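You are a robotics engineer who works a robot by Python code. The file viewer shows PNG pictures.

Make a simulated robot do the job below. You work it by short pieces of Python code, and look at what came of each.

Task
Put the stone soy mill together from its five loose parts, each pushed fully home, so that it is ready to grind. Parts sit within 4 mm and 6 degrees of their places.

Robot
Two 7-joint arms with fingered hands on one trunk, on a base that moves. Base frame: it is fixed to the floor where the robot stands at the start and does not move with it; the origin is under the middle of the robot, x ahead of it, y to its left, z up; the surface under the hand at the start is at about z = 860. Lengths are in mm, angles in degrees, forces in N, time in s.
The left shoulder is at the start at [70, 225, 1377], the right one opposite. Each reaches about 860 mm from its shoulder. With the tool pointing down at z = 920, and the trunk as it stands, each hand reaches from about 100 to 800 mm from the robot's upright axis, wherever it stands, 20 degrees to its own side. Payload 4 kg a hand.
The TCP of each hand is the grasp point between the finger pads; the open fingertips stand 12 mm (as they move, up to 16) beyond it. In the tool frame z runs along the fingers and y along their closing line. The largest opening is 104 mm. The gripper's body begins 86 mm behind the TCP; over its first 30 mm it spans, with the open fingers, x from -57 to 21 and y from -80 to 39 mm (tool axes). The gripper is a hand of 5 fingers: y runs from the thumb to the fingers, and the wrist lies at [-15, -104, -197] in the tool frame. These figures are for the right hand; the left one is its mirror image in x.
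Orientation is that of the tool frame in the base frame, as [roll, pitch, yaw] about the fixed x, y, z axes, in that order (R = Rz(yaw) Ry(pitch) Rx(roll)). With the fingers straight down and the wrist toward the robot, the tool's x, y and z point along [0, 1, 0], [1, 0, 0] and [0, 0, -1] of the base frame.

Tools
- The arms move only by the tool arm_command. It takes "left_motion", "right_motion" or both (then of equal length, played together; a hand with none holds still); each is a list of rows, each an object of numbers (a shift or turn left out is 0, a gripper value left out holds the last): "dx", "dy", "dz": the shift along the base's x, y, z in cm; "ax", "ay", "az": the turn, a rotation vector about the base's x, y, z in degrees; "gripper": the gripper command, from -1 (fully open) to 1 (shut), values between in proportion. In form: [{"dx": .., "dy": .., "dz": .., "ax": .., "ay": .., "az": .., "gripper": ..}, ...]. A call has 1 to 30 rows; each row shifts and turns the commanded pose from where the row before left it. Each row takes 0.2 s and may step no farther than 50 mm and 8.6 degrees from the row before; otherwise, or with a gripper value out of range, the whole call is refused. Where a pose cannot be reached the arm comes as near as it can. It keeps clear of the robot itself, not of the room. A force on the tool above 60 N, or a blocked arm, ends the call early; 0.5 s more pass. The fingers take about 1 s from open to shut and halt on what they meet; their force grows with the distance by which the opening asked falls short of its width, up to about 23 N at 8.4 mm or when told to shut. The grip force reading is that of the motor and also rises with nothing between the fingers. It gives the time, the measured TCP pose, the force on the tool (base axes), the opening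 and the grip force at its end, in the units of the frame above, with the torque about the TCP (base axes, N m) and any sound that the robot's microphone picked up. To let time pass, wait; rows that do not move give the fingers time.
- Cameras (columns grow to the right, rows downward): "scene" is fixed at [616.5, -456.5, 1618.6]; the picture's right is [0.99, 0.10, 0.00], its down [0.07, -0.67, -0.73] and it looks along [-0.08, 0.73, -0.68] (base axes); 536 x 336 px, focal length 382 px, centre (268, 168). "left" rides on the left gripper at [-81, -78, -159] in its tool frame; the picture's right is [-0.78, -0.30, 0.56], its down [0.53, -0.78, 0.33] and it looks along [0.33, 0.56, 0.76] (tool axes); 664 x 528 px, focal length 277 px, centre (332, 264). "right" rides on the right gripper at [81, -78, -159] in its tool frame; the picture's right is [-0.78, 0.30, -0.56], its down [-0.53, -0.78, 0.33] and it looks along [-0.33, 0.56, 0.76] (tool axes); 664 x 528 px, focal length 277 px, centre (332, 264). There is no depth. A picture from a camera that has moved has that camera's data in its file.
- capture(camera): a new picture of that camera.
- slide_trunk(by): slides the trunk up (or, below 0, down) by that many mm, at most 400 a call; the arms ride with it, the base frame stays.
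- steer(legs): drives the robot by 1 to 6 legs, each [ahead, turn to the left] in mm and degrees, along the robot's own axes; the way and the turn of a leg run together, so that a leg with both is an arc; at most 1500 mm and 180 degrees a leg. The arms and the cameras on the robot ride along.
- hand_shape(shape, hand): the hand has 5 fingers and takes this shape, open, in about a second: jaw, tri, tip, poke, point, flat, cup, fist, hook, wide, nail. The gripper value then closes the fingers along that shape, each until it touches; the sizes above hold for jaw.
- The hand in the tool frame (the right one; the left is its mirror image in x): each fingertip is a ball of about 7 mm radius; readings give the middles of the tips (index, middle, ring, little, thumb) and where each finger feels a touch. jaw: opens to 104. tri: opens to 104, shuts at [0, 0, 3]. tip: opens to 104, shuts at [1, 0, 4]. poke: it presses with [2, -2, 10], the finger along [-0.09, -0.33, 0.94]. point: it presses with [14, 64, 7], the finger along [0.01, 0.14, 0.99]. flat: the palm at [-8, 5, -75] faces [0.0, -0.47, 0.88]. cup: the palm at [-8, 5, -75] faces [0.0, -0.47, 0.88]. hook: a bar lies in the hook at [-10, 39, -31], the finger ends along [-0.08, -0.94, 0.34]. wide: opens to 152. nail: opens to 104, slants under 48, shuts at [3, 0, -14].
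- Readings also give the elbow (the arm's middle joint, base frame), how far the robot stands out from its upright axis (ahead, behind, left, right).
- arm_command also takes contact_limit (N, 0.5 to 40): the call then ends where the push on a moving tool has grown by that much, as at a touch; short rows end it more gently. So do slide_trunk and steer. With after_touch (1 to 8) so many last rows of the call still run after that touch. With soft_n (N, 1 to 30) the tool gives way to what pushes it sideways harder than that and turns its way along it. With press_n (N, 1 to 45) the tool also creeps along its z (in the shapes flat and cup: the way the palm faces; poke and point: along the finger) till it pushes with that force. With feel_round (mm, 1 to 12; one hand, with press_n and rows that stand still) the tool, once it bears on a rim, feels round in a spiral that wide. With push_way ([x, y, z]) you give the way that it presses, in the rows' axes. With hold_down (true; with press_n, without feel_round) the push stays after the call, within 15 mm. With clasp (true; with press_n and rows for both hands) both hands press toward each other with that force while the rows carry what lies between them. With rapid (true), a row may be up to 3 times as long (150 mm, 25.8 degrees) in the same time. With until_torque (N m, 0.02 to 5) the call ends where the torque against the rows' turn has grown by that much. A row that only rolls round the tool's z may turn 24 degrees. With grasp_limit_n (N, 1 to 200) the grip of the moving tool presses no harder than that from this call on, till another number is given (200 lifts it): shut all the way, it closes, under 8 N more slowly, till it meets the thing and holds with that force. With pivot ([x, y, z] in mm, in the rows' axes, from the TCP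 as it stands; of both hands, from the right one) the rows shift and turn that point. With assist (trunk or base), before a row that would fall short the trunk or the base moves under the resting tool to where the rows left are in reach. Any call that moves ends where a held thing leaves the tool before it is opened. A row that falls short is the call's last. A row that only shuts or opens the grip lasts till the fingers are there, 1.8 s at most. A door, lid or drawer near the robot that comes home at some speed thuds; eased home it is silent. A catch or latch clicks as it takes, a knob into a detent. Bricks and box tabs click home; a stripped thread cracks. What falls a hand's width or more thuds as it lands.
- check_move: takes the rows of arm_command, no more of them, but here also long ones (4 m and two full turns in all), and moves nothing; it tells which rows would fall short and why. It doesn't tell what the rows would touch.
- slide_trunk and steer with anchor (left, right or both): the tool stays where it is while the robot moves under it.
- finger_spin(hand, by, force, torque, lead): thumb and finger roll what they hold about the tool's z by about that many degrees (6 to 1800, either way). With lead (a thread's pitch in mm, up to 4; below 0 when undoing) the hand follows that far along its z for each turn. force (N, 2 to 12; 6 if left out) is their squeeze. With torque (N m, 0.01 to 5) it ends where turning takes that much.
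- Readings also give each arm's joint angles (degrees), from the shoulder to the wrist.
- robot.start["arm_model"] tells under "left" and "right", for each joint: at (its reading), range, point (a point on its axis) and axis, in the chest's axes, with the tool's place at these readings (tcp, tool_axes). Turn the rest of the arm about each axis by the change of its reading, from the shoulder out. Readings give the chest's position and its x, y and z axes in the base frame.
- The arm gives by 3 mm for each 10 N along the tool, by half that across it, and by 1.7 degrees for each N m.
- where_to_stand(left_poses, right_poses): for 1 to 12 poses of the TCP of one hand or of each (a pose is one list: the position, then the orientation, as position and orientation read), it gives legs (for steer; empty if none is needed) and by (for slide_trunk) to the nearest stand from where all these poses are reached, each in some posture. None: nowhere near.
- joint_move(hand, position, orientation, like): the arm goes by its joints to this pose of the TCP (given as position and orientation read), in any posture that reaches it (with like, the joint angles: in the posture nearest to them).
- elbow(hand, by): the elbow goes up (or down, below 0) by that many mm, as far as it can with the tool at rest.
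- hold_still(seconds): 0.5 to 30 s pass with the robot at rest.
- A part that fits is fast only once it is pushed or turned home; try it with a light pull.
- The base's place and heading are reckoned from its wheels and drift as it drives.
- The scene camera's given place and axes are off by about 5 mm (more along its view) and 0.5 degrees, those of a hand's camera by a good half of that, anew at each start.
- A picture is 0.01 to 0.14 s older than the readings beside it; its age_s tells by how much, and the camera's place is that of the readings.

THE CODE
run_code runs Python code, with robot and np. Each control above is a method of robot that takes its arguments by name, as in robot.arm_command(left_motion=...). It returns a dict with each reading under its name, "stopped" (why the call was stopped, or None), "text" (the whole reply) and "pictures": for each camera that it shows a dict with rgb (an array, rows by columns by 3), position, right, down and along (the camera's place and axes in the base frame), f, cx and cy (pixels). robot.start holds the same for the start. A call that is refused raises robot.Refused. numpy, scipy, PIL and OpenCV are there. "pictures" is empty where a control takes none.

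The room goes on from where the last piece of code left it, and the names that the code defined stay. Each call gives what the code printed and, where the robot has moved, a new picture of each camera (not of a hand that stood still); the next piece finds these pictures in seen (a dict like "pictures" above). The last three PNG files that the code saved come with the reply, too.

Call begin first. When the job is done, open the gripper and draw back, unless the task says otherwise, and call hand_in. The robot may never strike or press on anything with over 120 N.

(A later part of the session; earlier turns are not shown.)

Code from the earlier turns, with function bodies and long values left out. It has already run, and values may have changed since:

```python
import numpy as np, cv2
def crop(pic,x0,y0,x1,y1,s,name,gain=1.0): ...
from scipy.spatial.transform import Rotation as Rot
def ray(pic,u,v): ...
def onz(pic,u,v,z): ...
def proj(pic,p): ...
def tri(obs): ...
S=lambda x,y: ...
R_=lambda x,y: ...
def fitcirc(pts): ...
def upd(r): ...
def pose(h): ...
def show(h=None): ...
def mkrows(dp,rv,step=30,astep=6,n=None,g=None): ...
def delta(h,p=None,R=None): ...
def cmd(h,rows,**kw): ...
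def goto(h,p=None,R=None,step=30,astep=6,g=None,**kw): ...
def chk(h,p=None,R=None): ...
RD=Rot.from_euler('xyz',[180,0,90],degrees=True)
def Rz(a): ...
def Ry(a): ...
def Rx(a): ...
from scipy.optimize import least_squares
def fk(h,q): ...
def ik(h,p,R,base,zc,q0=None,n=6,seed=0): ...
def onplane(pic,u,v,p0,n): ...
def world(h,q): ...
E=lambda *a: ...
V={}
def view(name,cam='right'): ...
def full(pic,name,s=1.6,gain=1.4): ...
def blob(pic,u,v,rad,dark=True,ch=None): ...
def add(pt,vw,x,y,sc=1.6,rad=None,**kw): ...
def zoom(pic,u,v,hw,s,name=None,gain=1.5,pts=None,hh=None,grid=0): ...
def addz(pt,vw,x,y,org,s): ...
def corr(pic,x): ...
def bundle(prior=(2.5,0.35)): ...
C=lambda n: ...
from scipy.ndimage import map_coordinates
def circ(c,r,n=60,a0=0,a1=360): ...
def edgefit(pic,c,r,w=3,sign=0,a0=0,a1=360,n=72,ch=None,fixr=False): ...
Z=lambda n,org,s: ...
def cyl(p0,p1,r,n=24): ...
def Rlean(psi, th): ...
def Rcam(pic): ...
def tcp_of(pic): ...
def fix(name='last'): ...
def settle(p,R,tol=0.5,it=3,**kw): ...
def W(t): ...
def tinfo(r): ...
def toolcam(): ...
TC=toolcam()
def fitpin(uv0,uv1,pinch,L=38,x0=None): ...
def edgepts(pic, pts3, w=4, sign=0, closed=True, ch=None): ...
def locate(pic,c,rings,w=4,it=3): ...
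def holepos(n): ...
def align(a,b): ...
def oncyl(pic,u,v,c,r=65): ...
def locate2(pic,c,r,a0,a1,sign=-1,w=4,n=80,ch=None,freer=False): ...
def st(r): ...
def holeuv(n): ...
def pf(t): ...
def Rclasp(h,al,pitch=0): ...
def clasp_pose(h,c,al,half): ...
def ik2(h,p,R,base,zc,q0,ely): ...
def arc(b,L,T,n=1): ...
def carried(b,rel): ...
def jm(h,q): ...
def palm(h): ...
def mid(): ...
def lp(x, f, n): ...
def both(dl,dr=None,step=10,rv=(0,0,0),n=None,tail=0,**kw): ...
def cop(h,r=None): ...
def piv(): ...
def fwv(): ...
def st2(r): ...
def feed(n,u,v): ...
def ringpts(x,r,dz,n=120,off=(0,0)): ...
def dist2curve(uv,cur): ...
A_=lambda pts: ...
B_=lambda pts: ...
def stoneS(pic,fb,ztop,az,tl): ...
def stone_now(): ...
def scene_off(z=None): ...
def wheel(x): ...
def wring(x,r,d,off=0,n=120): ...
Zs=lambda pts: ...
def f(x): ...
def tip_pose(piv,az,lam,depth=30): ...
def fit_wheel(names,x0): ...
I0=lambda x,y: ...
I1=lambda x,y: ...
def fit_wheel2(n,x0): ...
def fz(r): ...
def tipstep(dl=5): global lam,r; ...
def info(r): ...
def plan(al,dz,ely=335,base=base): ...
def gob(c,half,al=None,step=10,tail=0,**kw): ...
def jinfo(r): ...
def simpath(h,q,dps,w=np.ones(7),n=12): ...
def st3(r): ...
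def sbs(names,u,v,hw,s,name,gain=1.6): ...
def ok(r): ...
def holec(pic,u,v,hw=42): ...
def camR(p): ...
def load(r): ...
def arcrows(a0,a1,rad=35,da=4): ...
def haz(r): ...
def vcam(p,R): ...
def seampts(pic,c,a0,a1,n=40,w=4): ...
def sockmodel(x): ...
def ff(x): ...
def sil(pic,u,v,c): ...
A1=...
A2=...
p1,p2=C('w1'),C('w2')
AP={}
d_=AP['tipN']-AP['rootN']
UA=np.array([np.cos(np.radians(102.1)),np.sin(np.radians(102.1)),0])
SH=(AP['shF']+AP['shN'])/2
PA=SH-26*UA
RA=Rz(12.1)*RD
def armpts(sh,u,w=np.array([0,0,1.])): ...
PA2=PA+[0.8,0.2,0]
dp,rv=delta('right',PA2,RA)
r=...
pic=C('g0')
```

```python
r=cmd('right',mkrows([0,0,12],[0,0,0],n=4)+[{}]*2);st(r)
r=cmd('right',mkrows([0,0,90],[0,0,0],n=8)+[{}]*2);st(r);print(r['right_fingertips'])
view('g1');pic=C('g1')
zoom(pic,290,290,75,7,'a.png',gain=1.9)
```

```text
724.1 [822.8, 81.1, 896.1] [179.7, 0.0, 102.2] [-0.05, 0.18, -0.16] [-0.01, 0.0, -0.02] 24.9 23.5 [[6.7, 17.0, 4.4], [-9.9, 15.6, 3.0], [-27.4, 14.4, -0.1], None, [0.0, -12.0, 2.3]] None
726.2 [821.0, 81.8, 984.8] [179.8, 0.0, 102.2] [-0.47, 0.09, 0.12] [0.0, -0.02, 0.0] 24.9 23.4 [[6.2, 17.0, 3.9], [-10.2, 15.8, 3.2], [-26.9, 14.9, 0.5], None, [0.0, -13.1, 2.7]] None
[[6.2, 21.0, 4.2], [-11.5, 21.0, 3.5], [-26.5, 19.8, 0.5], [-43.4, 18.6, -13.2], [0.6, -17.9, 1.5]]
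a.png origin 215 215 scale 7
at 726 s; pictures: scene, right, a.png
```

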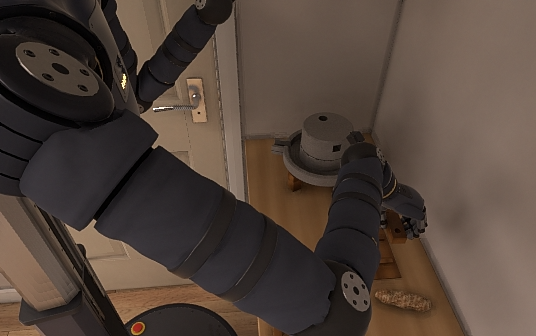

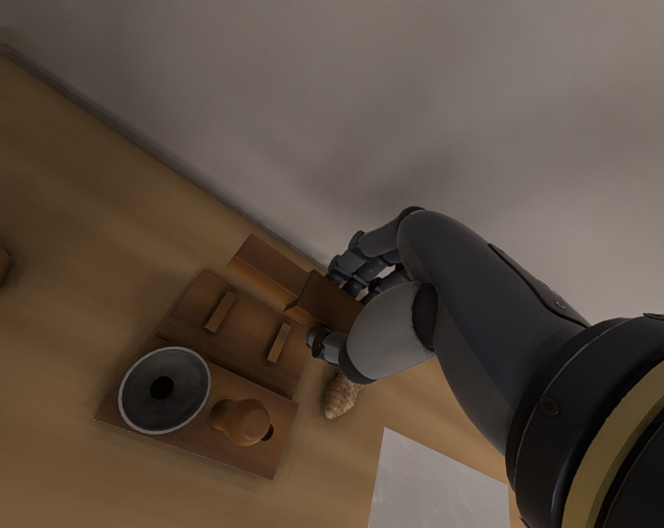

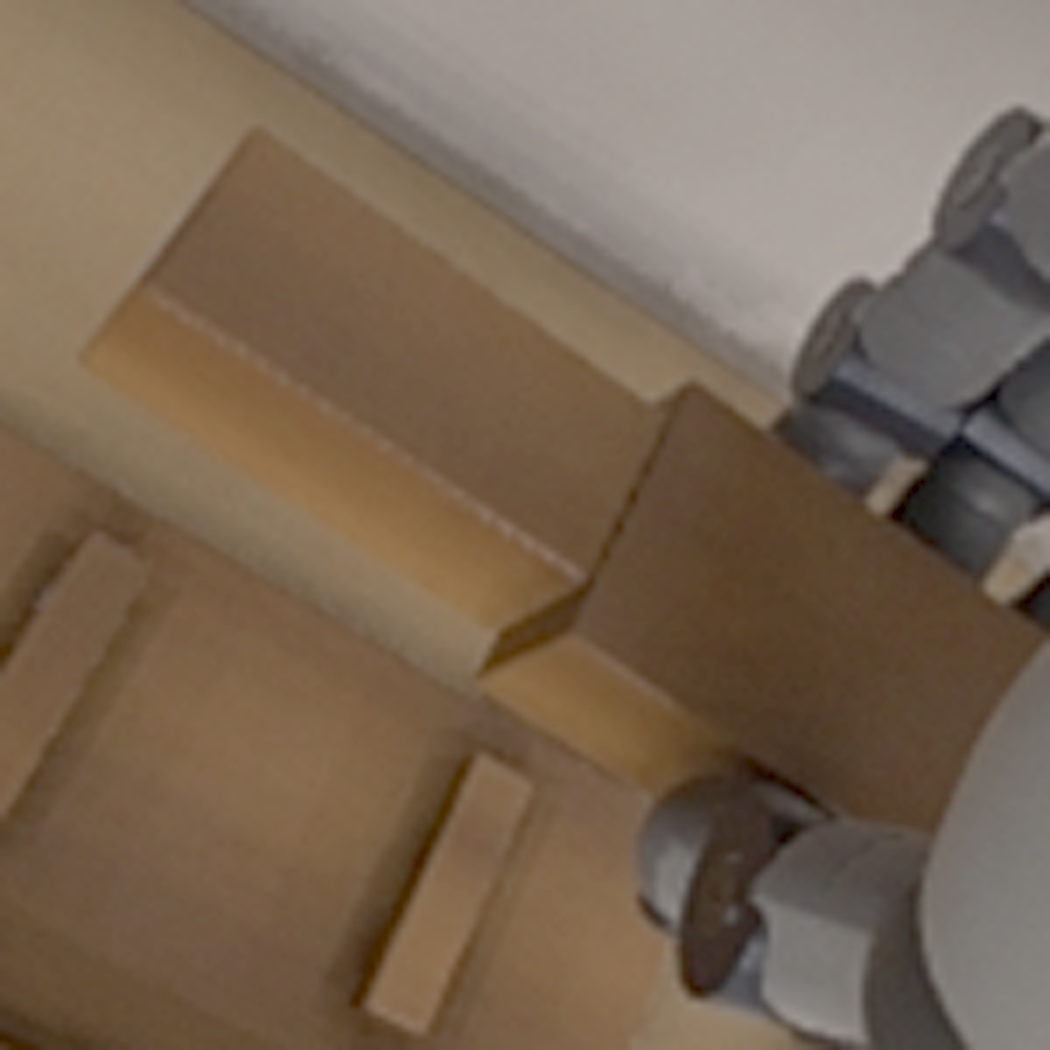

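```python
def armK(w=19.7,H=19.7,L=45.3,Wd=30.1):
    return dict(tipF=(L,w/2,-H/2),tipN=(L,-w/2,-H/2),tipNb=(L,-w/2,H/2),rootN=(0,-w/2,-H/2),rootNb=(0,-w/2,H/2),rootF=(0,w/2,-H/2),shF=(0,Wd/2,-H/2),shN=(0,-Wd/2,-H/2),shNb=(0,-Wd/2,H/2))
def lined(uv,a,b):
    d=(b-a)/np.linalg.norm(b-a);q=uv-a;return q[0]*d[1]-q[1]*d[0]
def fitarm(obs,edges,org,s,H=19.7,x0=(26,1.5,4,0,0,3)):
    K=armK(H=H)
    def f(x):
        Rm=Rot.from_rotvec(np.radians(x[3:6]));out=[]
        for k,uv in obs.items(): out+=list(proj(TC,x[:3]+Rm.apply(K[k]))-(np.array(uv)/s+org))
        for k,uv in edges:
            a=np.array(K[k]);out.append(lined(np.array(uv)/s+org,proj(TC,x[:3]+Rm.apply(a)),proj(TC,x[:3]+Rm.apply(a-[40,0,0]))))
        return np.array(out)
    s_=least_squares(f,x0,loss='soft_l1',f_scale=0.5)
    cov=np.linalg.inv(s_.jac.T@s_.jac)*0.3**2
    return s_.x,s_.fun,np.sqrt(np.diag(cov))
obs=dict(tipF=(256,123),tipN=(146,285),tipNb=(78,357),rootN=(587,583),rootNb=(497,634),rootF=(660,405),shF=(690,380),shN=(572,630),shNb=(481,674))
edges=[('shF',(1045,625)),('shN',(735,752)),('shNb',(650,795))]
for H in [18,19,19.7,20.5]:
    x,fun,sd=fitarm(obs,edges,np.array([215,215]),7,H=H);print(H,x.round(2),np.sqrt((fun**2).mean()).round(2),sd.round(2))
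x,fun,sd=fitarm(obs,edges,np.array([215,215]),7);print(fun.round(1));XA=x.copy()
```

```text
18 [26.75  3.92  2.57  2.2   0.55  2.55] 0.69 [0.14 0.27 0.51 0.61 0.62 0.37]
19 [26.57  4.24  3.34  1.42  0.19  2.7 ] 0.76 [0.14 0.25 0.48 0.57 0.58 0.34]
19.7 [26.47  4.5   3.95  0.87  0.07  2.77] 0.83 [0.15 0.25 0.47 0.55 0.57 0.33]
20.5 [26.36  4.79  4.67  0.22 -0.    2.81] 0.93 [0.15 0.24 0.48 0.54 0.56 0.32]
[ 1.  -0.2 -0.3  0.1  0.2  1.3  0.1 -0.2 -0.6 -0.2  1.5  0.9  0.1 -1.5
 -1.1  0.1 -1.7  0.6  0.1 -1.1 -0.3]
at 726 s; pictures: none, as the robot has not moved
```

```python
XA,_,_=fitarm(obs,edges,np.array([215,215]),7,H=19.3);print(XA)
def toolpose(tipw,az,XA_=None):
    XA_=XA if XA_ is None else XA_
    Ra=Rz(az-90)*RD; Rg=Rot.from_rotvec(np.radians(XA_[3:6]));R=Ra*Rg.inv()
    return np.array(tipw,float)-R.apply(XA_[:3]+Rg.apply([45.3,0,0])),R
def tipw(XA_=None):
    XA_=XA if XA_ is None else XA_
    p,R=pose('right');Rg=Rot.from_rotvec(np.radians(XA_[3:6]));ax=(R*Rg).apply([1,0,0])
    return p+R.apply(XA_[:3]+Rg.apply([45.3,0,0])),np.degrees(np.arctan2(ax[1],ax[0])),np.degrees(np.arcsin(ax[2]))
AZ=112.6;EI=np.array([np.cos(np.radians(AZ)),np.sin(np.radians(AZ)),0]);CS=np.array([677.5,339,1036.])
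p,R=toolpose(CS-50*EI+[0,0,10+18],AZ);print(p,R.as_euler('xyz',degrees=True))
r=cmd('right',mkrows([0,0,p[2]-pose('right')[0][2]],[0,0,0],step=15));st(r)
r=goto('right',p,R,step=12,astep=3);st(r);jinfo(r)
fix('t0');print(tipw());pic=C('t0');full(V['t0'],'a.png')
```

```text
[26.5259142   4.348547    3.59829199  1.18852222  0.12831935  2.73361528]
[ 721.47186597  225.15952927 1067.5800811 ] [1.78814986e+02 1.56607702e-01 1.15332095e+02]
728.0 [822.9, 81.0, 1068.7] [179.7, 0.1, 102.4] None [-0.01, 0.03, 0.01] 24.9 23.4 [[5.5, 17.0, 4.1], [-10.3, 15.6, 2.3], [-27.4, 14.6, -0.2], None, [0.0, -13.1, 2.0]] None
731.7 [720.2, 225.3, 1065.8] [178.8, -0.2, 115.2] None [-0.03, 0.01, 0.0] 24.7 23.2 [[6.0, 16.5, 3.3], [-11.3, 16.5, 2.7], [-26.9, 14.8, -0.8], [-43.6, 15.3, -8.2], [-0.2, -13.7, 1.9]] None
  L [3.7, 17.7, -6.3, 140.6, 72.2, 19.5, 7.4] [ 206.   293.8 1125. ] wall 155 R [55.3, 9.6, -78.0, 88.6, 19.0, -82.5, 74.5] [658.0, -143.8, 1252.6] chest 1436.9
(array([ 695.18696838,  293.72499958, 1062.31837133]), np.float64(112.43785736757523), np.float64(0.28604293744293147))
at 732 s; pictures: scene, right, a.png
```

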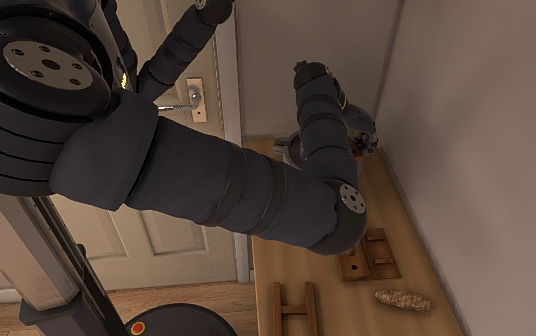

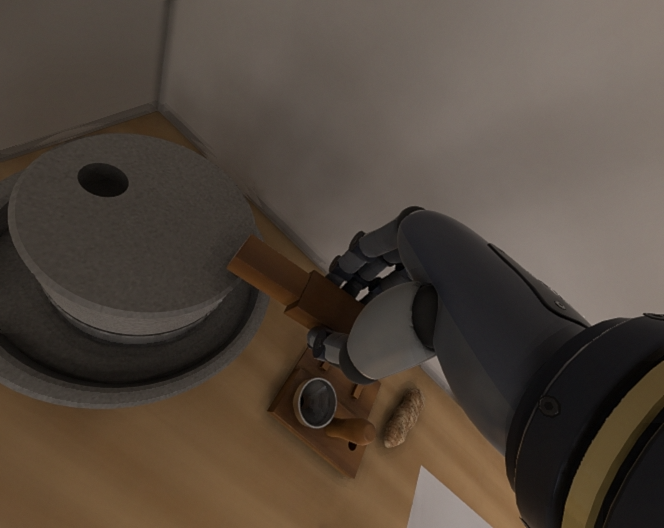

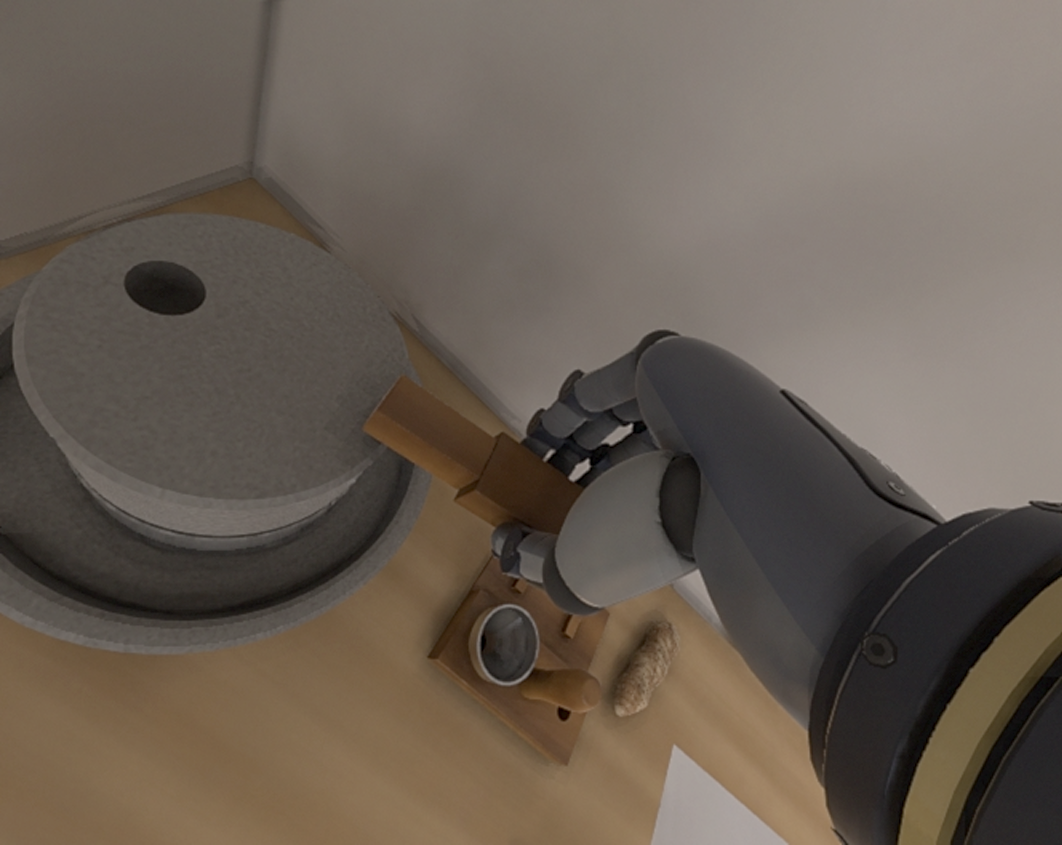

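```python
r=cmd('right',mkrows([0,0,-10],[0,0,0],n=4)+[{}]*2);st(r);fix();print(tipw())
F0=r['right_mean force'][2]
for i in range(12):
    r=cmd('right',mkrows([0,0,-1.0],[0,0,0],n=1)+[{}]*4);fix('t1');print(r['right_mean force'],r['right_ft_torque'],r['right_position'],tipw())
    if r['right_mean force'][2]>0.9:break
pic=C('t1');zoom(pic,160,240,150,3.4,'a.png',gain=1.9,hh=130)
```

```text
733.0 [720.6, 225.8, 1057.2] [178.8, -0.2, 115.1] [-0.06, 0.16, -0.29] [0.02, 0.01, 0.01] 24.7 22.7 [[5.7, 16.5, 4.2], [-11.0, 15.8, 3.5], [-27.2, 15.0, -0.1], [-42.6, 14.5, -7.6], [-0.7, -12.7, 2.0]] None
(array([ 696.06270097,  294.1489531 , 1053.44010139]), np.float64(112.4477248339064), np.float64(0.27367091208962996))
[-0.1, 0.15, -0.5] [0.01, 0.0, -0.04] [721.7, 225.1, 1056.2] (array([ 695.59448701,  293.08630326, 1052.65055642]), np.float64(112.40792077580777), np.float64(0.24704172818050296))
[-0.21, 0.05, -0.49] [0.05, 0.0, 0.02] [721.8, 225.3, 1055.9] (array([ 695.70655938,  293.18006688, 1052.34802858]), np.float64(112.39792278946845), np.float64(0.23705309473147337))
[-0.04, -0.14, -0.54] [0.03, 0.0, -0.05] [722.1, 225.7, 1054.1] (array([ 696.42499391,  294.66083437, 1051.19596201]), np.float64(112.55781199996414), np.float64(0.2451350641353222))
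[0.05, 0.11, -0.46] [-0.02, 0.0, 0.01] [720.0, 226.5, 1052.5] (array([ 695.22934249,  292.69172923, 1049.53940766]), np.float64(112.48789345719463), np.float64(0.24656506928771346))
[-0.16, 0.33, -0.29] [-0.02, -0.02, 0.03] [721.4, 224.4, 1051.7] (array([ 696.71877518,  292.99049219, 1047.67963944]), np.float64(112.46814999855559), np.float64(0.21090028512678496))
[0.07, 0.07, -0.23] [0.04, -0.01, -0.03] [721.5, 224.5, 1051.4] (array([ 696.73060025,  293.17478489, 1047.38963944]), np.float64(112.4581499985556), np.float64(0.21090028512678502))
[-0.04, 0.03, -0.43] [0.02, 0.02, 0.03] [720.3, 225.9, 1050.7] (array([ 696.98084797,  292.27451992, 1046.28516152]), np.float64(112.49798806812287), np.float64(0.1780745939807387))
[0.08, -0.06, -0.59] [-0.03, -0.01, 0.02] [722.5, 226.1, 1049.1] (array([ 697.49282714,  293.47653207, 1046.48974719]), np.float64(112.32818183396289), np.float64(0.32172850217020155))
[0.26, -0.38, -0.18] [0.01, 0.0, 0.01] [721.2, 224.3, 1048.5] (array([ 696.69638455,  292.57781401, 1044.3176804 ]), np.float64(112.40802876871498), np.float64(0.25893695025648034))
[-0.03, 0.02, -0.49] [0.0, 0.04, -0.01] [721.3, 224.4, 1048.3] (array([ 696.79667837,  292.69857529, 1044.1313577 ]), np.float64(112.40805429929777), np.float64(0.2694022199466106))
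[0.02, -0.42, 0.51] [0.06, 0.04, 0.02] [721.5, 225.6, 1044.6] (array([ 696.63882174,  293.94721984, 1044.12975649]), np.float64(112.5082493208991), np.float64(0.4634758109091303))
[0.15, -0.46, 0.95] [0.06, 0.04, -0.02] [720.4, 226.0, 1046.3] (array([ 695.56799039,  292.56812118, 1043.44756277]), np.float64(112.39811433455522), np.float64(0.3607298133082556))
a.png origin 10 110 scale 3.4
at 746 s; pictures: scene, right, a.png
```

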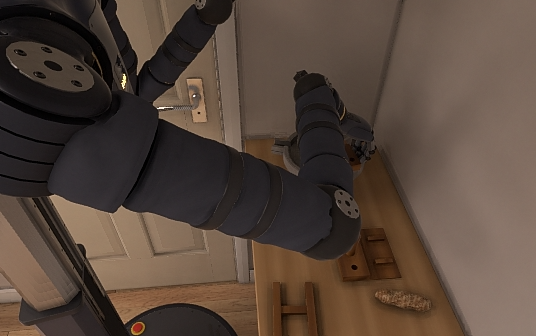

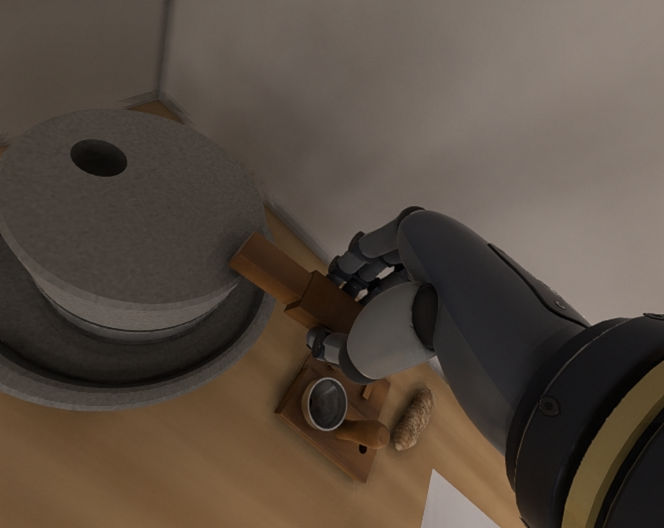

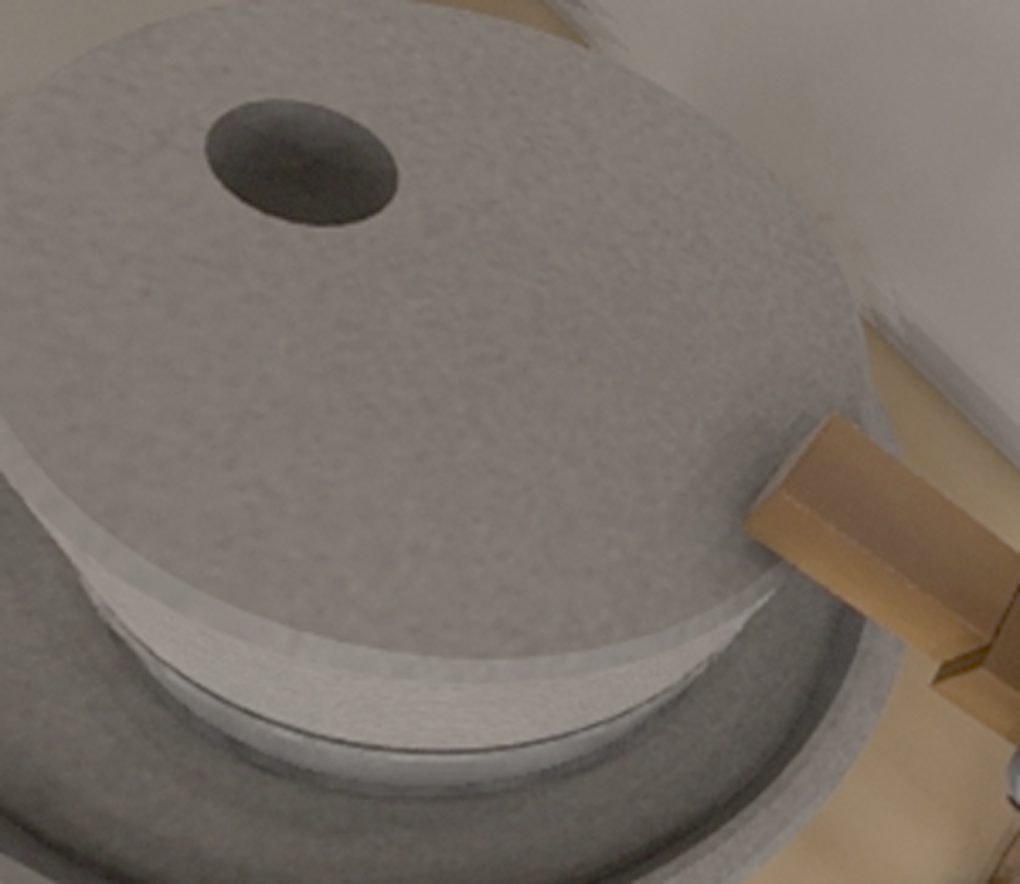

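```python
r=cmd('right',mkrows([0,0,5],[0,0,0],n=2)+[{}]*3);fix('t2');print(tipw())
sbs(['g1','t0','t2'],275,275,55,5,'b.png',gain=1.9)
def fitstone(pic,z,c0=(677.5,339)):
    h0=np.array([c0[0],c0[1],z])+35*EI
    xh,res,_=edgefit(pic,h0,11.75,w=5,sign=1);xh,res,_=edgefit(pic,[xh[0],xh[1],z],11.75,w=2,sign=1)
    c=np.array([xh[0],xh[1],z])-35*EI
    x1,r1,P1=edgefit(pic,c,62,w=2.5,sign=1,a0=150,a1=275,n=50)
    x2,r2,P2=edgefit(pic,c-[0,0,3],65,w=3,sign=0,a0=-40,a1=130,n=70,ch=[-1,0,1.1])
    return xh,res,P1,P2,c
for nm in ['t0','t2']:
    pic=C(nm);xh,res,P1,P2,c=fitstone(pic,1034.6)
    s_=least_squares(lambda x:np.r_[np.linalg.norm(P1[:,:2]-x[:2],axis=1)-x[2],np.linalg.norm(P2[:,:2]-x[:2],axis=1)-x[2]-3],[c[0],c[1],62],loss='cauchy',f_scale=0.3)
    d_=xh[:2]-s_.x[:2];print(nm,xh,res,s_.x.round(2),np.median(abs(s_.fun)).round(2),np.linalg.norm(d_).round(2),np.degrees(np.arctan2(d_[1],d_[0])).round(2))
zoom(pic,160,240,160,3.2,'a.png',gain=1.9,hh=150,pts=proj(pic,np.r_[P1,P2]))
```

```text
(array([ 696.24878033,  293.4899059 , 1047.3040033 ]), np.float64(112.44800323024455), np.float64(0.24847167618203225))
t0 [665.17 375.23  11.88] 0.05 [678.31 342.52  62.26] 0.13 35.25 111.9
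t2 [666.08 376.35  12.02] 0.05 [679.34 343.16  62.91] 0.14 35.74 111.78
a.png origin 0 90 scale 3.2
at 748 s; pictures: scene, right, b.png, a.png
```

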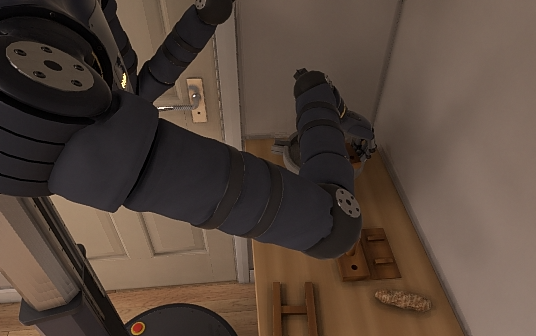

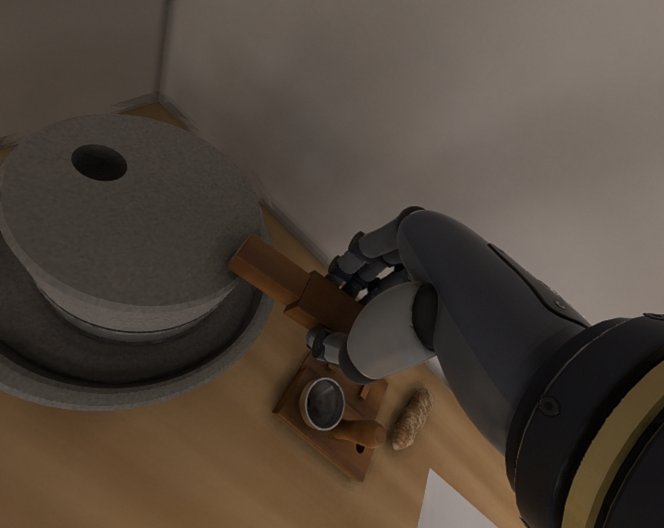

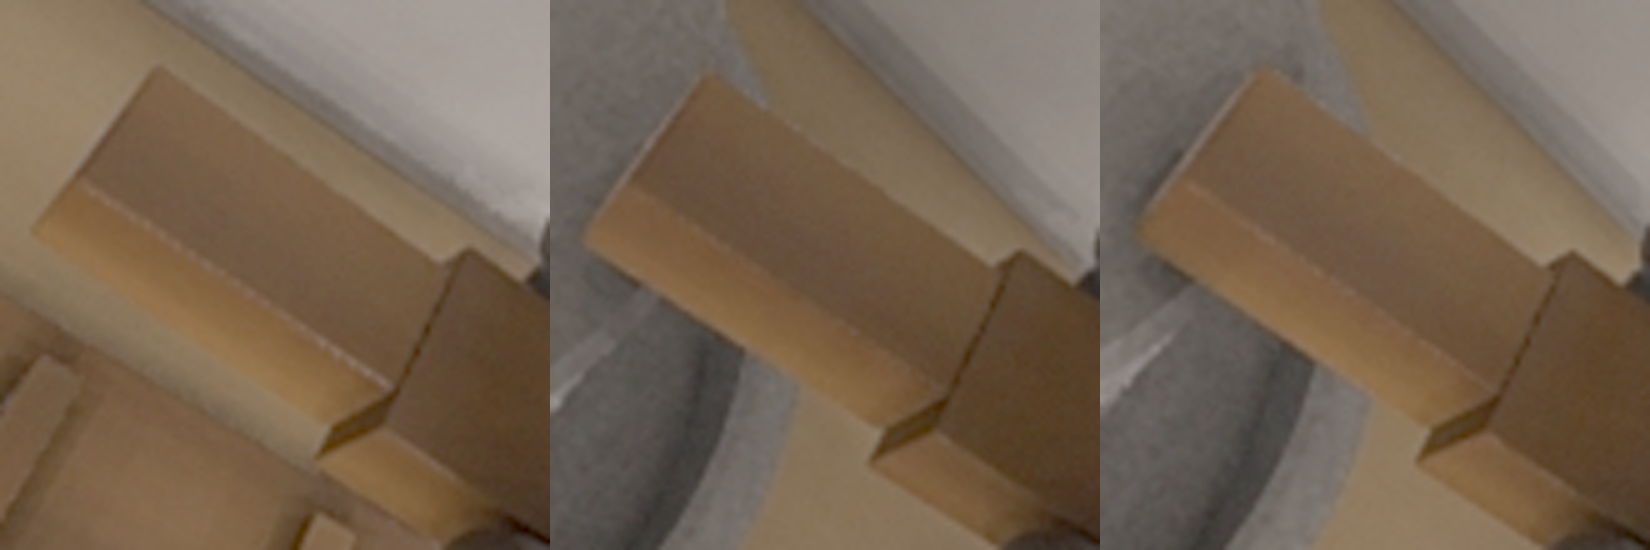

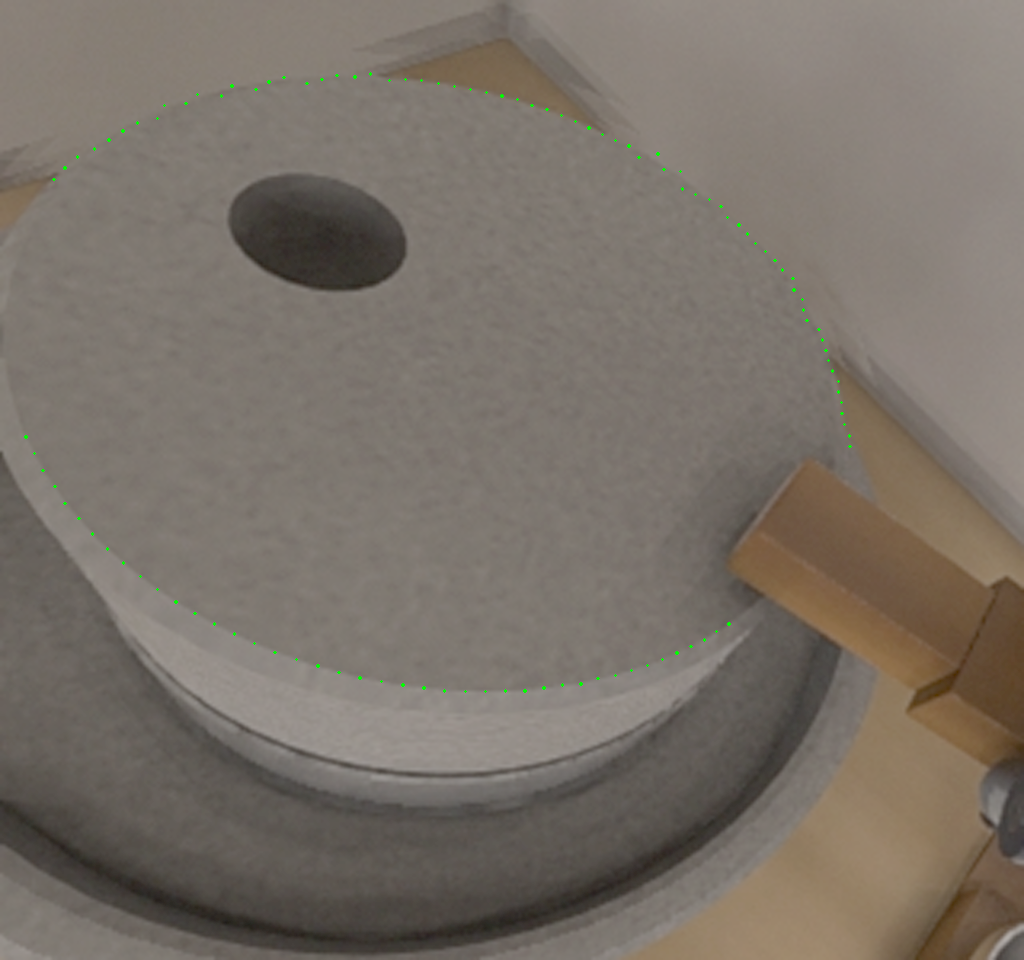

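```python
def armedges(pic,x,w=3.0):
    im=pic['rgb'].astype(float);g=(im[...,0]-im[...,2])/(im.sum(2)+10)*300;g=cv2.GaussianBlur(g,(0,0),0.5)
    K=armK(H=19.3);Rm=Rot.from_rotvec(np.radians(x[3:6]));out={}
    for nm,(a,b,sg) in dict(nb=(K['tipNb'],K['rootNb'],1),ft=(K['tipF'],K['rootF'],-1),end=(K['tipN'],K['tipF'],-1)).items():
        A=proj(TC,x[:3]+Rm.apply(a));B=proj(TC,x[:3]+Rm.apply(b));d=(B-A)/np.linalg.norm(B-A);n=np.array([-d[1],d[0]])*sg;o=[]
        for t in np.linspace(0.08,0.92,12):
            ss=np.arange(-w-1,w+1,0.05);uv=A+(B-A)*t+ss[:,None]*n
            val=map_coordinates(g,[uv[:,1]-.5,uv[:,0]-.5],order=1);dv=-np.convolve(np.gradient(val),np.hanning(21),'same');o.append(ss[np.argmax(dv)])
        out[nm]=np.array(o)
    return out
np.set_printoptions(linewidth=200,suppress=True)
for nm in ['g1','t0','t1','t2']:
    o=armedges(V[nm],XA,4)
    print(nm);[print('  ',k,v.round(1)) for k,v in o.items()]
K=armK(H=19.3)
for dv in [(0,0,1),(0,1,0),(1,0,0)]:
    print(dv,(proj(TC,XA[:3]+K['tipNb']+np.array(dv))-proj(TC,XA[:3]+K['tipNb'])).round(2))
```

```text
g1
   nb [-0.  -0.  -0.3  0.7 -0.1  0.4  0.1  0.3  0.   0.1  0.  -0. ]
   ft [-1.  -1.  -1.  -0.9 -0.9 -1.  -1.1 -1.3 -0.9 -1.  -1.2 -0.9]
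   end [0.7 0.6 0.8 0.6 0.6 0.6 0.6 0.7 0.5 0.6 0.7 0.8]
t0
   nb [1.8 2.4 2.4 2.2 2.5 2.3 2.8 1.7 0.6 0.8 0.4 0.4]
   ft [-1.5 -1.8 -1.6 -2.  -1.8 -1.8 -1.4 -1.6 -1.6 -1.1 -1.3 -1.2]
   end [-0.5 -0.3 -0.3 -0.2 -0.3 -0.5 -0.3 -0.4 -0.2 -0.3 -0.4 -1. ]
t1
   nb [-2.5 -1.  -1.1 -0.9 -0.8 -0.4  0.1  0.5 -1.5 -1.1 -0.3 -0.7]
   ft [2.7 2.8 2.1 2.1 1.3 1.6 1.5 0.8 1.1 0.7 0.6 0.3]
   end [-1.2 -1.4 -1.7 -1.4 -1.5 -1.6 -1.4 -1.8 -1.3 -1.5 -1.2 -1.6]
t2
   nb [0.  1.7 0.9 0.9 1.4 1.7 2.  2.2 0.2 0.2 0.4 0.1]
   ft [-0.3 -0.4 -0.7 -0.7 -0.9 -1.  -0.6 -0.9 -1.  -0.9 -1.1 -1. ]
   end [-0.4 -0.4 -0.2 -0.1 -0.4 -0.5 -0.5 -0.5 -0.3 -0.7 -0.5 -0.2]
(0, 0, 1) [-0.41  0.5 ]
(0, 1, 0) [ 0.82 -1.27]
(1, 0, 0) [-1.46 -0.85]
at 748 s; pictures: none, as the robot has not moved
```

```python
AZ=112.0;EI=np.array([np.cos(np.radians(AZ)),np.sin(np.radians(AZ)),0]);ET=np.array([EI[1],-EI[0],0]);CS=np.array([678.3,342.6,1036.5])
r=cmd('right',mkrows(-30*EI+2.0*ET,[0,0,-0.4],step=8)+[{}]*1)
r=cmd('right',mkrows([0,0,1014.3-1047.3],[0,0,0],step=8)+[{}]*3);st(r)
fix('t3');tp_,az_,el_=tipw();print(tp_,az_,el_,'r',-(tp_-CS)@EI,'lat',(tp_-CS)@ET)
pic=C('t3')
def sockK(c,az):
    return sockmodel([c[0],c[1],c[2]-60,az-180,10.5,49.2,28])[0]
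zoom(pic,140,190,150,3.4,'a.png',gain=1.9,hh=140,pts=proj(pic,np.r_[circ(CS,62),circ(CS+35*EI,11.75,20),sockK(CS,AZ)]))
zoom(pic,225,245,35,13,'b.png',gain=2.2,pts=proj(pic,sockK(CS,AZ)))
print(armedges(pic,XA,4)['ft'].round(1))
```

```text
750.6 [734.0, 198.9, 1015.3] [178.8, -0.1, 114.7] [0.09, 0.03, -0.49] [-0.02, -0.02, -0.01] 23.0 21.5 [[5.7, 17.4, 3.1], [-10.7, 16.3, 3.7], [-27.0, 15.1, -0.2], None, [1.0, -13.6, 3.3]] None
[ 709.22969903  268.28789143 1012.31515247] 111.95803088125317 0.24894831590863883 r 80.48745644881484 lat 0.8397117242177231
a.png origin 0 50 scale 3.4
b.png origin 190 210 scale 13
[-0.3 -0.5 -0.5 -0.6 -0.8 -1.3 -0.6 -0.7 -1.  -1.1 -1.1 -1.1]
at 751 s; pictures: scene, right, a.png, b.png
```

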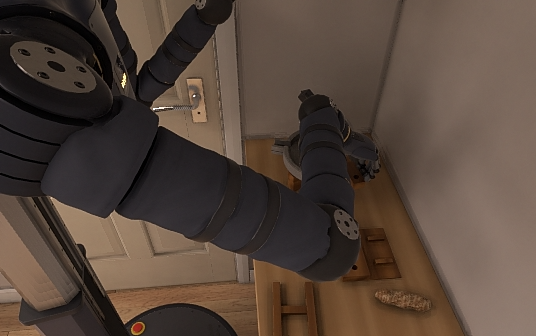

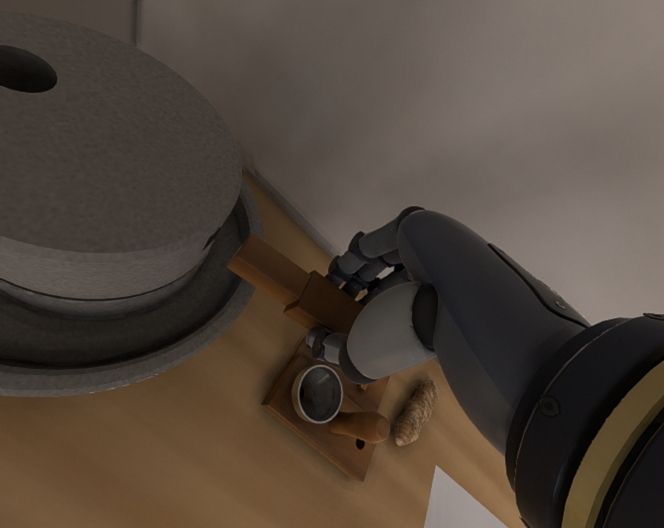

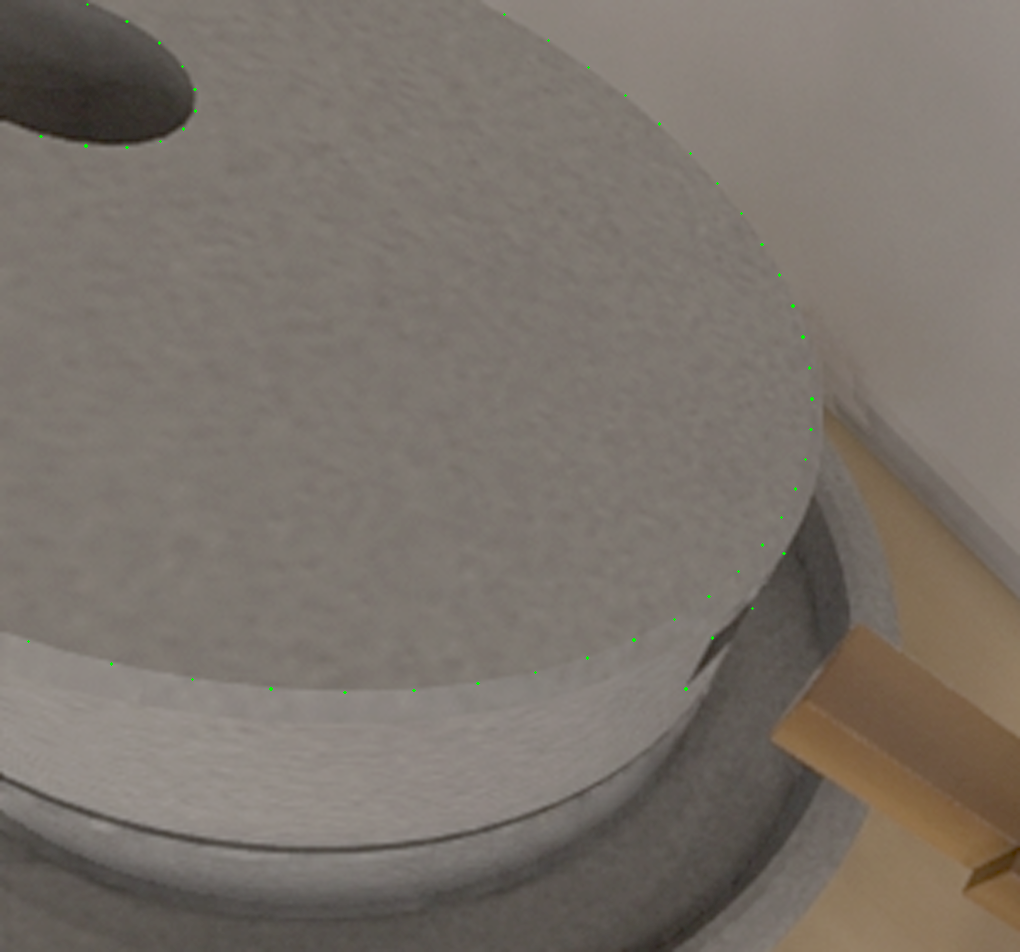

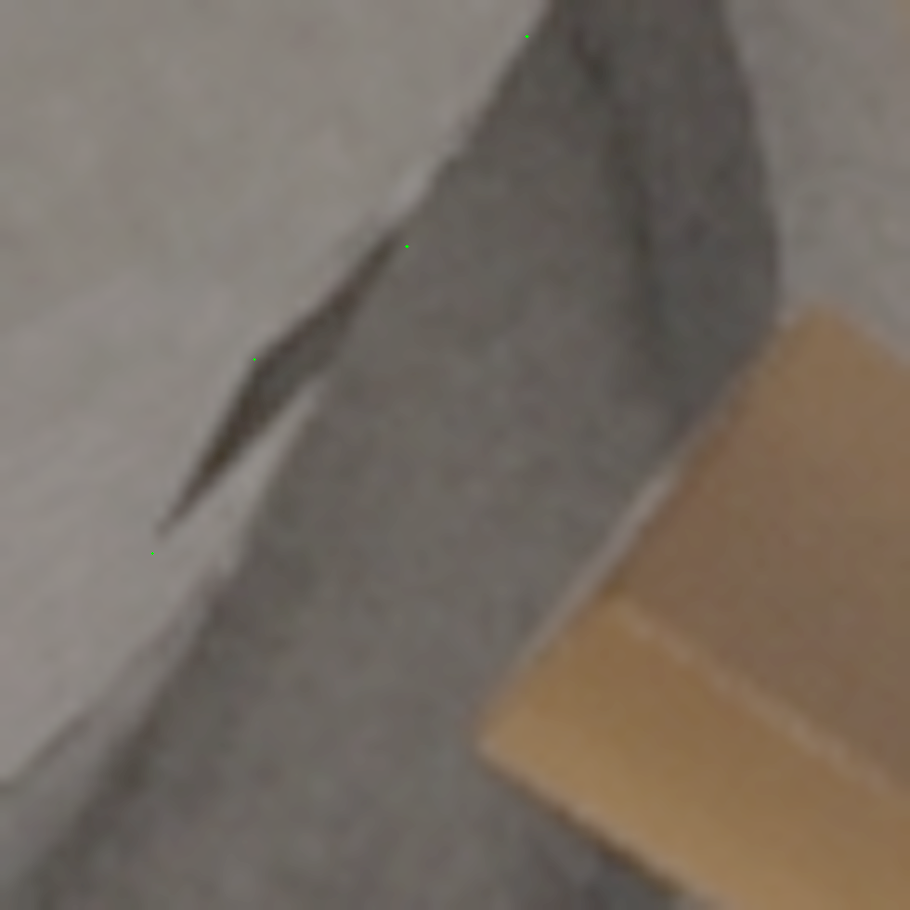

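```python
def ins(r,nm='ti'):
    fix(nm);tp_,az_,el_=tipw();F=np.array(r.get('right_mean force',r['right_contact_force']))
    print('r %.1f lat %.1f z %.1f az %.1f el %.1f'%(-(tp_-CS)@EI,(tp_-CS)@ET,tp_[2],az_,el_),'F in,t,z',np.round([F@EI,F@ET,F[2]],1),r['right_ft_torque'],r['right_finger_gap'],r['right_finger_force'],r['stopped'] and r['stopped'][:30])
r=cmd('right',mkrows(11*EI-0.6*ET+[0,0,1.6],[0,0,0],n=4)+[{}]*3);ins(r)
for i in range(6):
    r=cmd('right',mkrows(2*EI,[0,0,0],n=2)+[{}]*3);ins(r)
    if np.array(r['right_mean force'])@EI<-2:break
zoom(V['ti'],260,265,70,7,'b.png',gain=2.0)
```

```text
r 71.9 lat 0.7 z 1014.1 az 111.9 el 0.2 F in,t,z [-0.   0.1 -0.3] [0.0, 0.01, -0.01] 23.0 21.2 None
r 67.9 lat 0.7 z 1015.3 az 112.0 el 0.4 F in,t,z [ 0.2  0.2 -0.4] [0.03, 0.01, 0.0] 23.0 21.5 None
r 67.1 lat 0.2 z 1015.2 az 111.9 el 0.2 F in,t,z [-0.2 -0.  -1.2] [0.06, -0.05, -0.02] 23.0 20.9 None
r 64.9 lat -0.4 z 1013.9 az 112.0 el 0.2 F in,t,z [-0.2  0.  -0.1] [-0.01, -0.02, 0.0] 23.0 21.0 None
r 62.1 lat -0.8 z 1015.3 az 111.8 el 0.3 F in,t,z [-0.2  0.6 -0.5] [0.01, 0.0, -0.02] 23.4 21.2 None
r 60.8 lat -0.5 z 1016.6 az 112.0 el 0.2 F in,t,z [-0.3  0.4 -0.7] [-0.02, 0.01, -0.01] 23.3 22.1 None
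r 59.3 lat 0.0 z 1015.4 az 111.9 el 0.3 F in,t,z [-0.2  0.7 -0.3] [-0.02, 0.02, -0.06] 23.5 21.3 None
b.png origin 190 195 scale 7
at 759 s; pictures: scene, right, b.png
```

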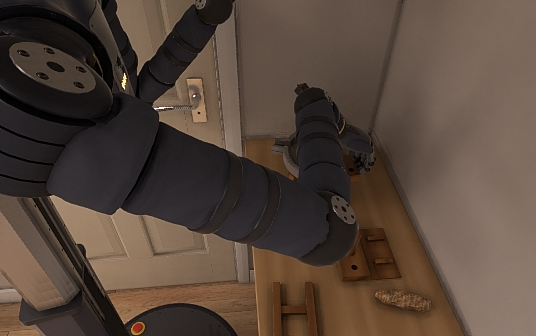

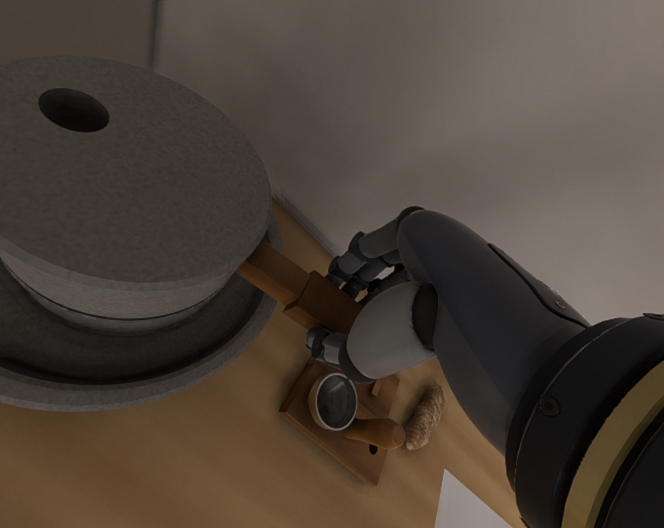

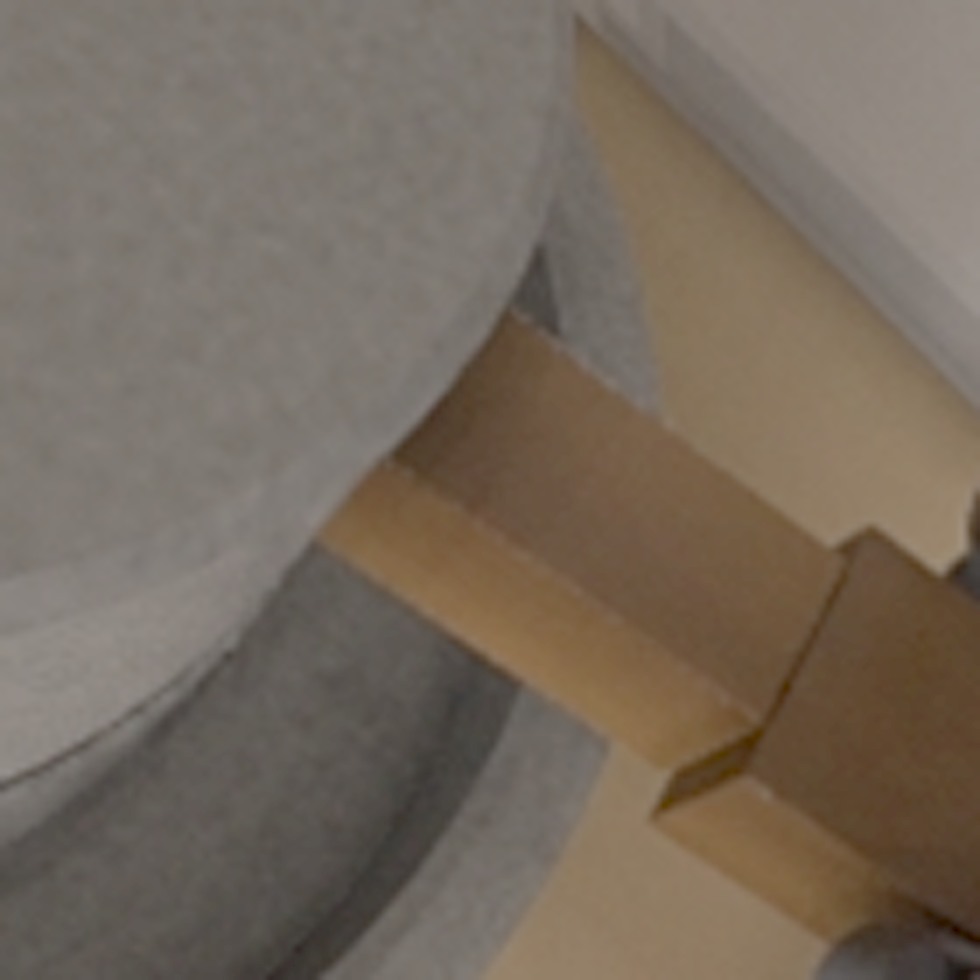

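```python
for i in range(14):
    F=np.array(r['right_mean force']);cor_=np.clip((F@ET)*0.25,-0.6,0.6)*ET+np.array([0,0,np.clip((F[2]+0.3)*0.25,-0.6,0.6)])
    r=cmd('right',mkrows(3.5*EI+cor_,[0,0,0],n=3)+[{}]*3);ins(r)
    if np.array(r['right_mean force'])@EI<-4 or r['stopped']:break
zoom(V['ti'],280,275,70,7,'b.png',gain=2.0)
```

```text
r 56.4 lat -1.5 z 1015.8 az 111.8 el 0.2 F in,t,z [-0.4  1.  -0.8] [0.01, 0.02, -0.08] 23.7 21.3 None
r 52.2 lat 0.8 z 1015.6 az 111.9 el 0.3 F in,t,z [-0.1  0.4 -0.4] [-0.05, -0.01, -0.02] 23.7 20.9 None
r 49.8 lat -0.5 z 1015.5 az 111.9 el 0.2 F in,t,z [-0.1  0.7 -0.6] [-0.01, -0.01, -0.03] 23.7 22.1 None
r 46.0 lat 1.6 z 1014.8 az 111.9 el 0.2 F in,t,z [-0.2  0.5 -0.5] [-0.02, 0.0, -0.05] 23.5 21.5 None
r 42.3 lat 0.1 z 1013.4 az 111.9 el 0.2 F in,t,z [-0.4  1.1 -0.4] [-0.04, -0.02, 0.0] 23.4 21.6 None
r 39.5 lat 1.6 z 1015.4 az 111.9 el 0.3 F in,t,z [-0.3  0.4 -0.7] [0.01, 0.01, -0.08] 23.4 21.7 None
r 34.7 lat 0.3 z 1015.5 az 112.0 el 0.2 F in,t,z [-0.5  0.7 -0.8] [-0.02, 0.0, -0.05] 23.4 21.6 None
r 31.4 lat 0.7 z 1015.3 az 111.9 el 0.3 F in,t,z [ 0.   0.2 -0.1] [0.01, -0.02, 0.0] 23.4 21.6 None
r 26.9 lat 1.6 z 1014.9 az 112.0 el 0.2 F in,t,z [-0.4  0.3 -0.6] [0.03, 0.02, 0.01] 23.3 21.3 None
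r 25.9 lat 0.3 z 1014.2 az 111.9 el 0.2 F in,t,z [-0.1 -0.5 -0.1] [-0.02, 0.0, -0.02] 23.2 21.2 None
r 20.7 lat 1.8 z 1015.1 az 111.9 el 0.1 F in,t,z [-0.6  0.3 -0.5] [0.0, -0.01, 0.03] 23.2 21.0 None
r 19.4 lat 2.4 z 1014.8 az 111.8 el 0.1 F in,t,z [-4.7  0.7  0.3] [-0.02, -0.02, -0.02] 23.3 21.6 None
b.png origin 210 205 scale 7
at 775 s; pictures: scene, right, b.png
```

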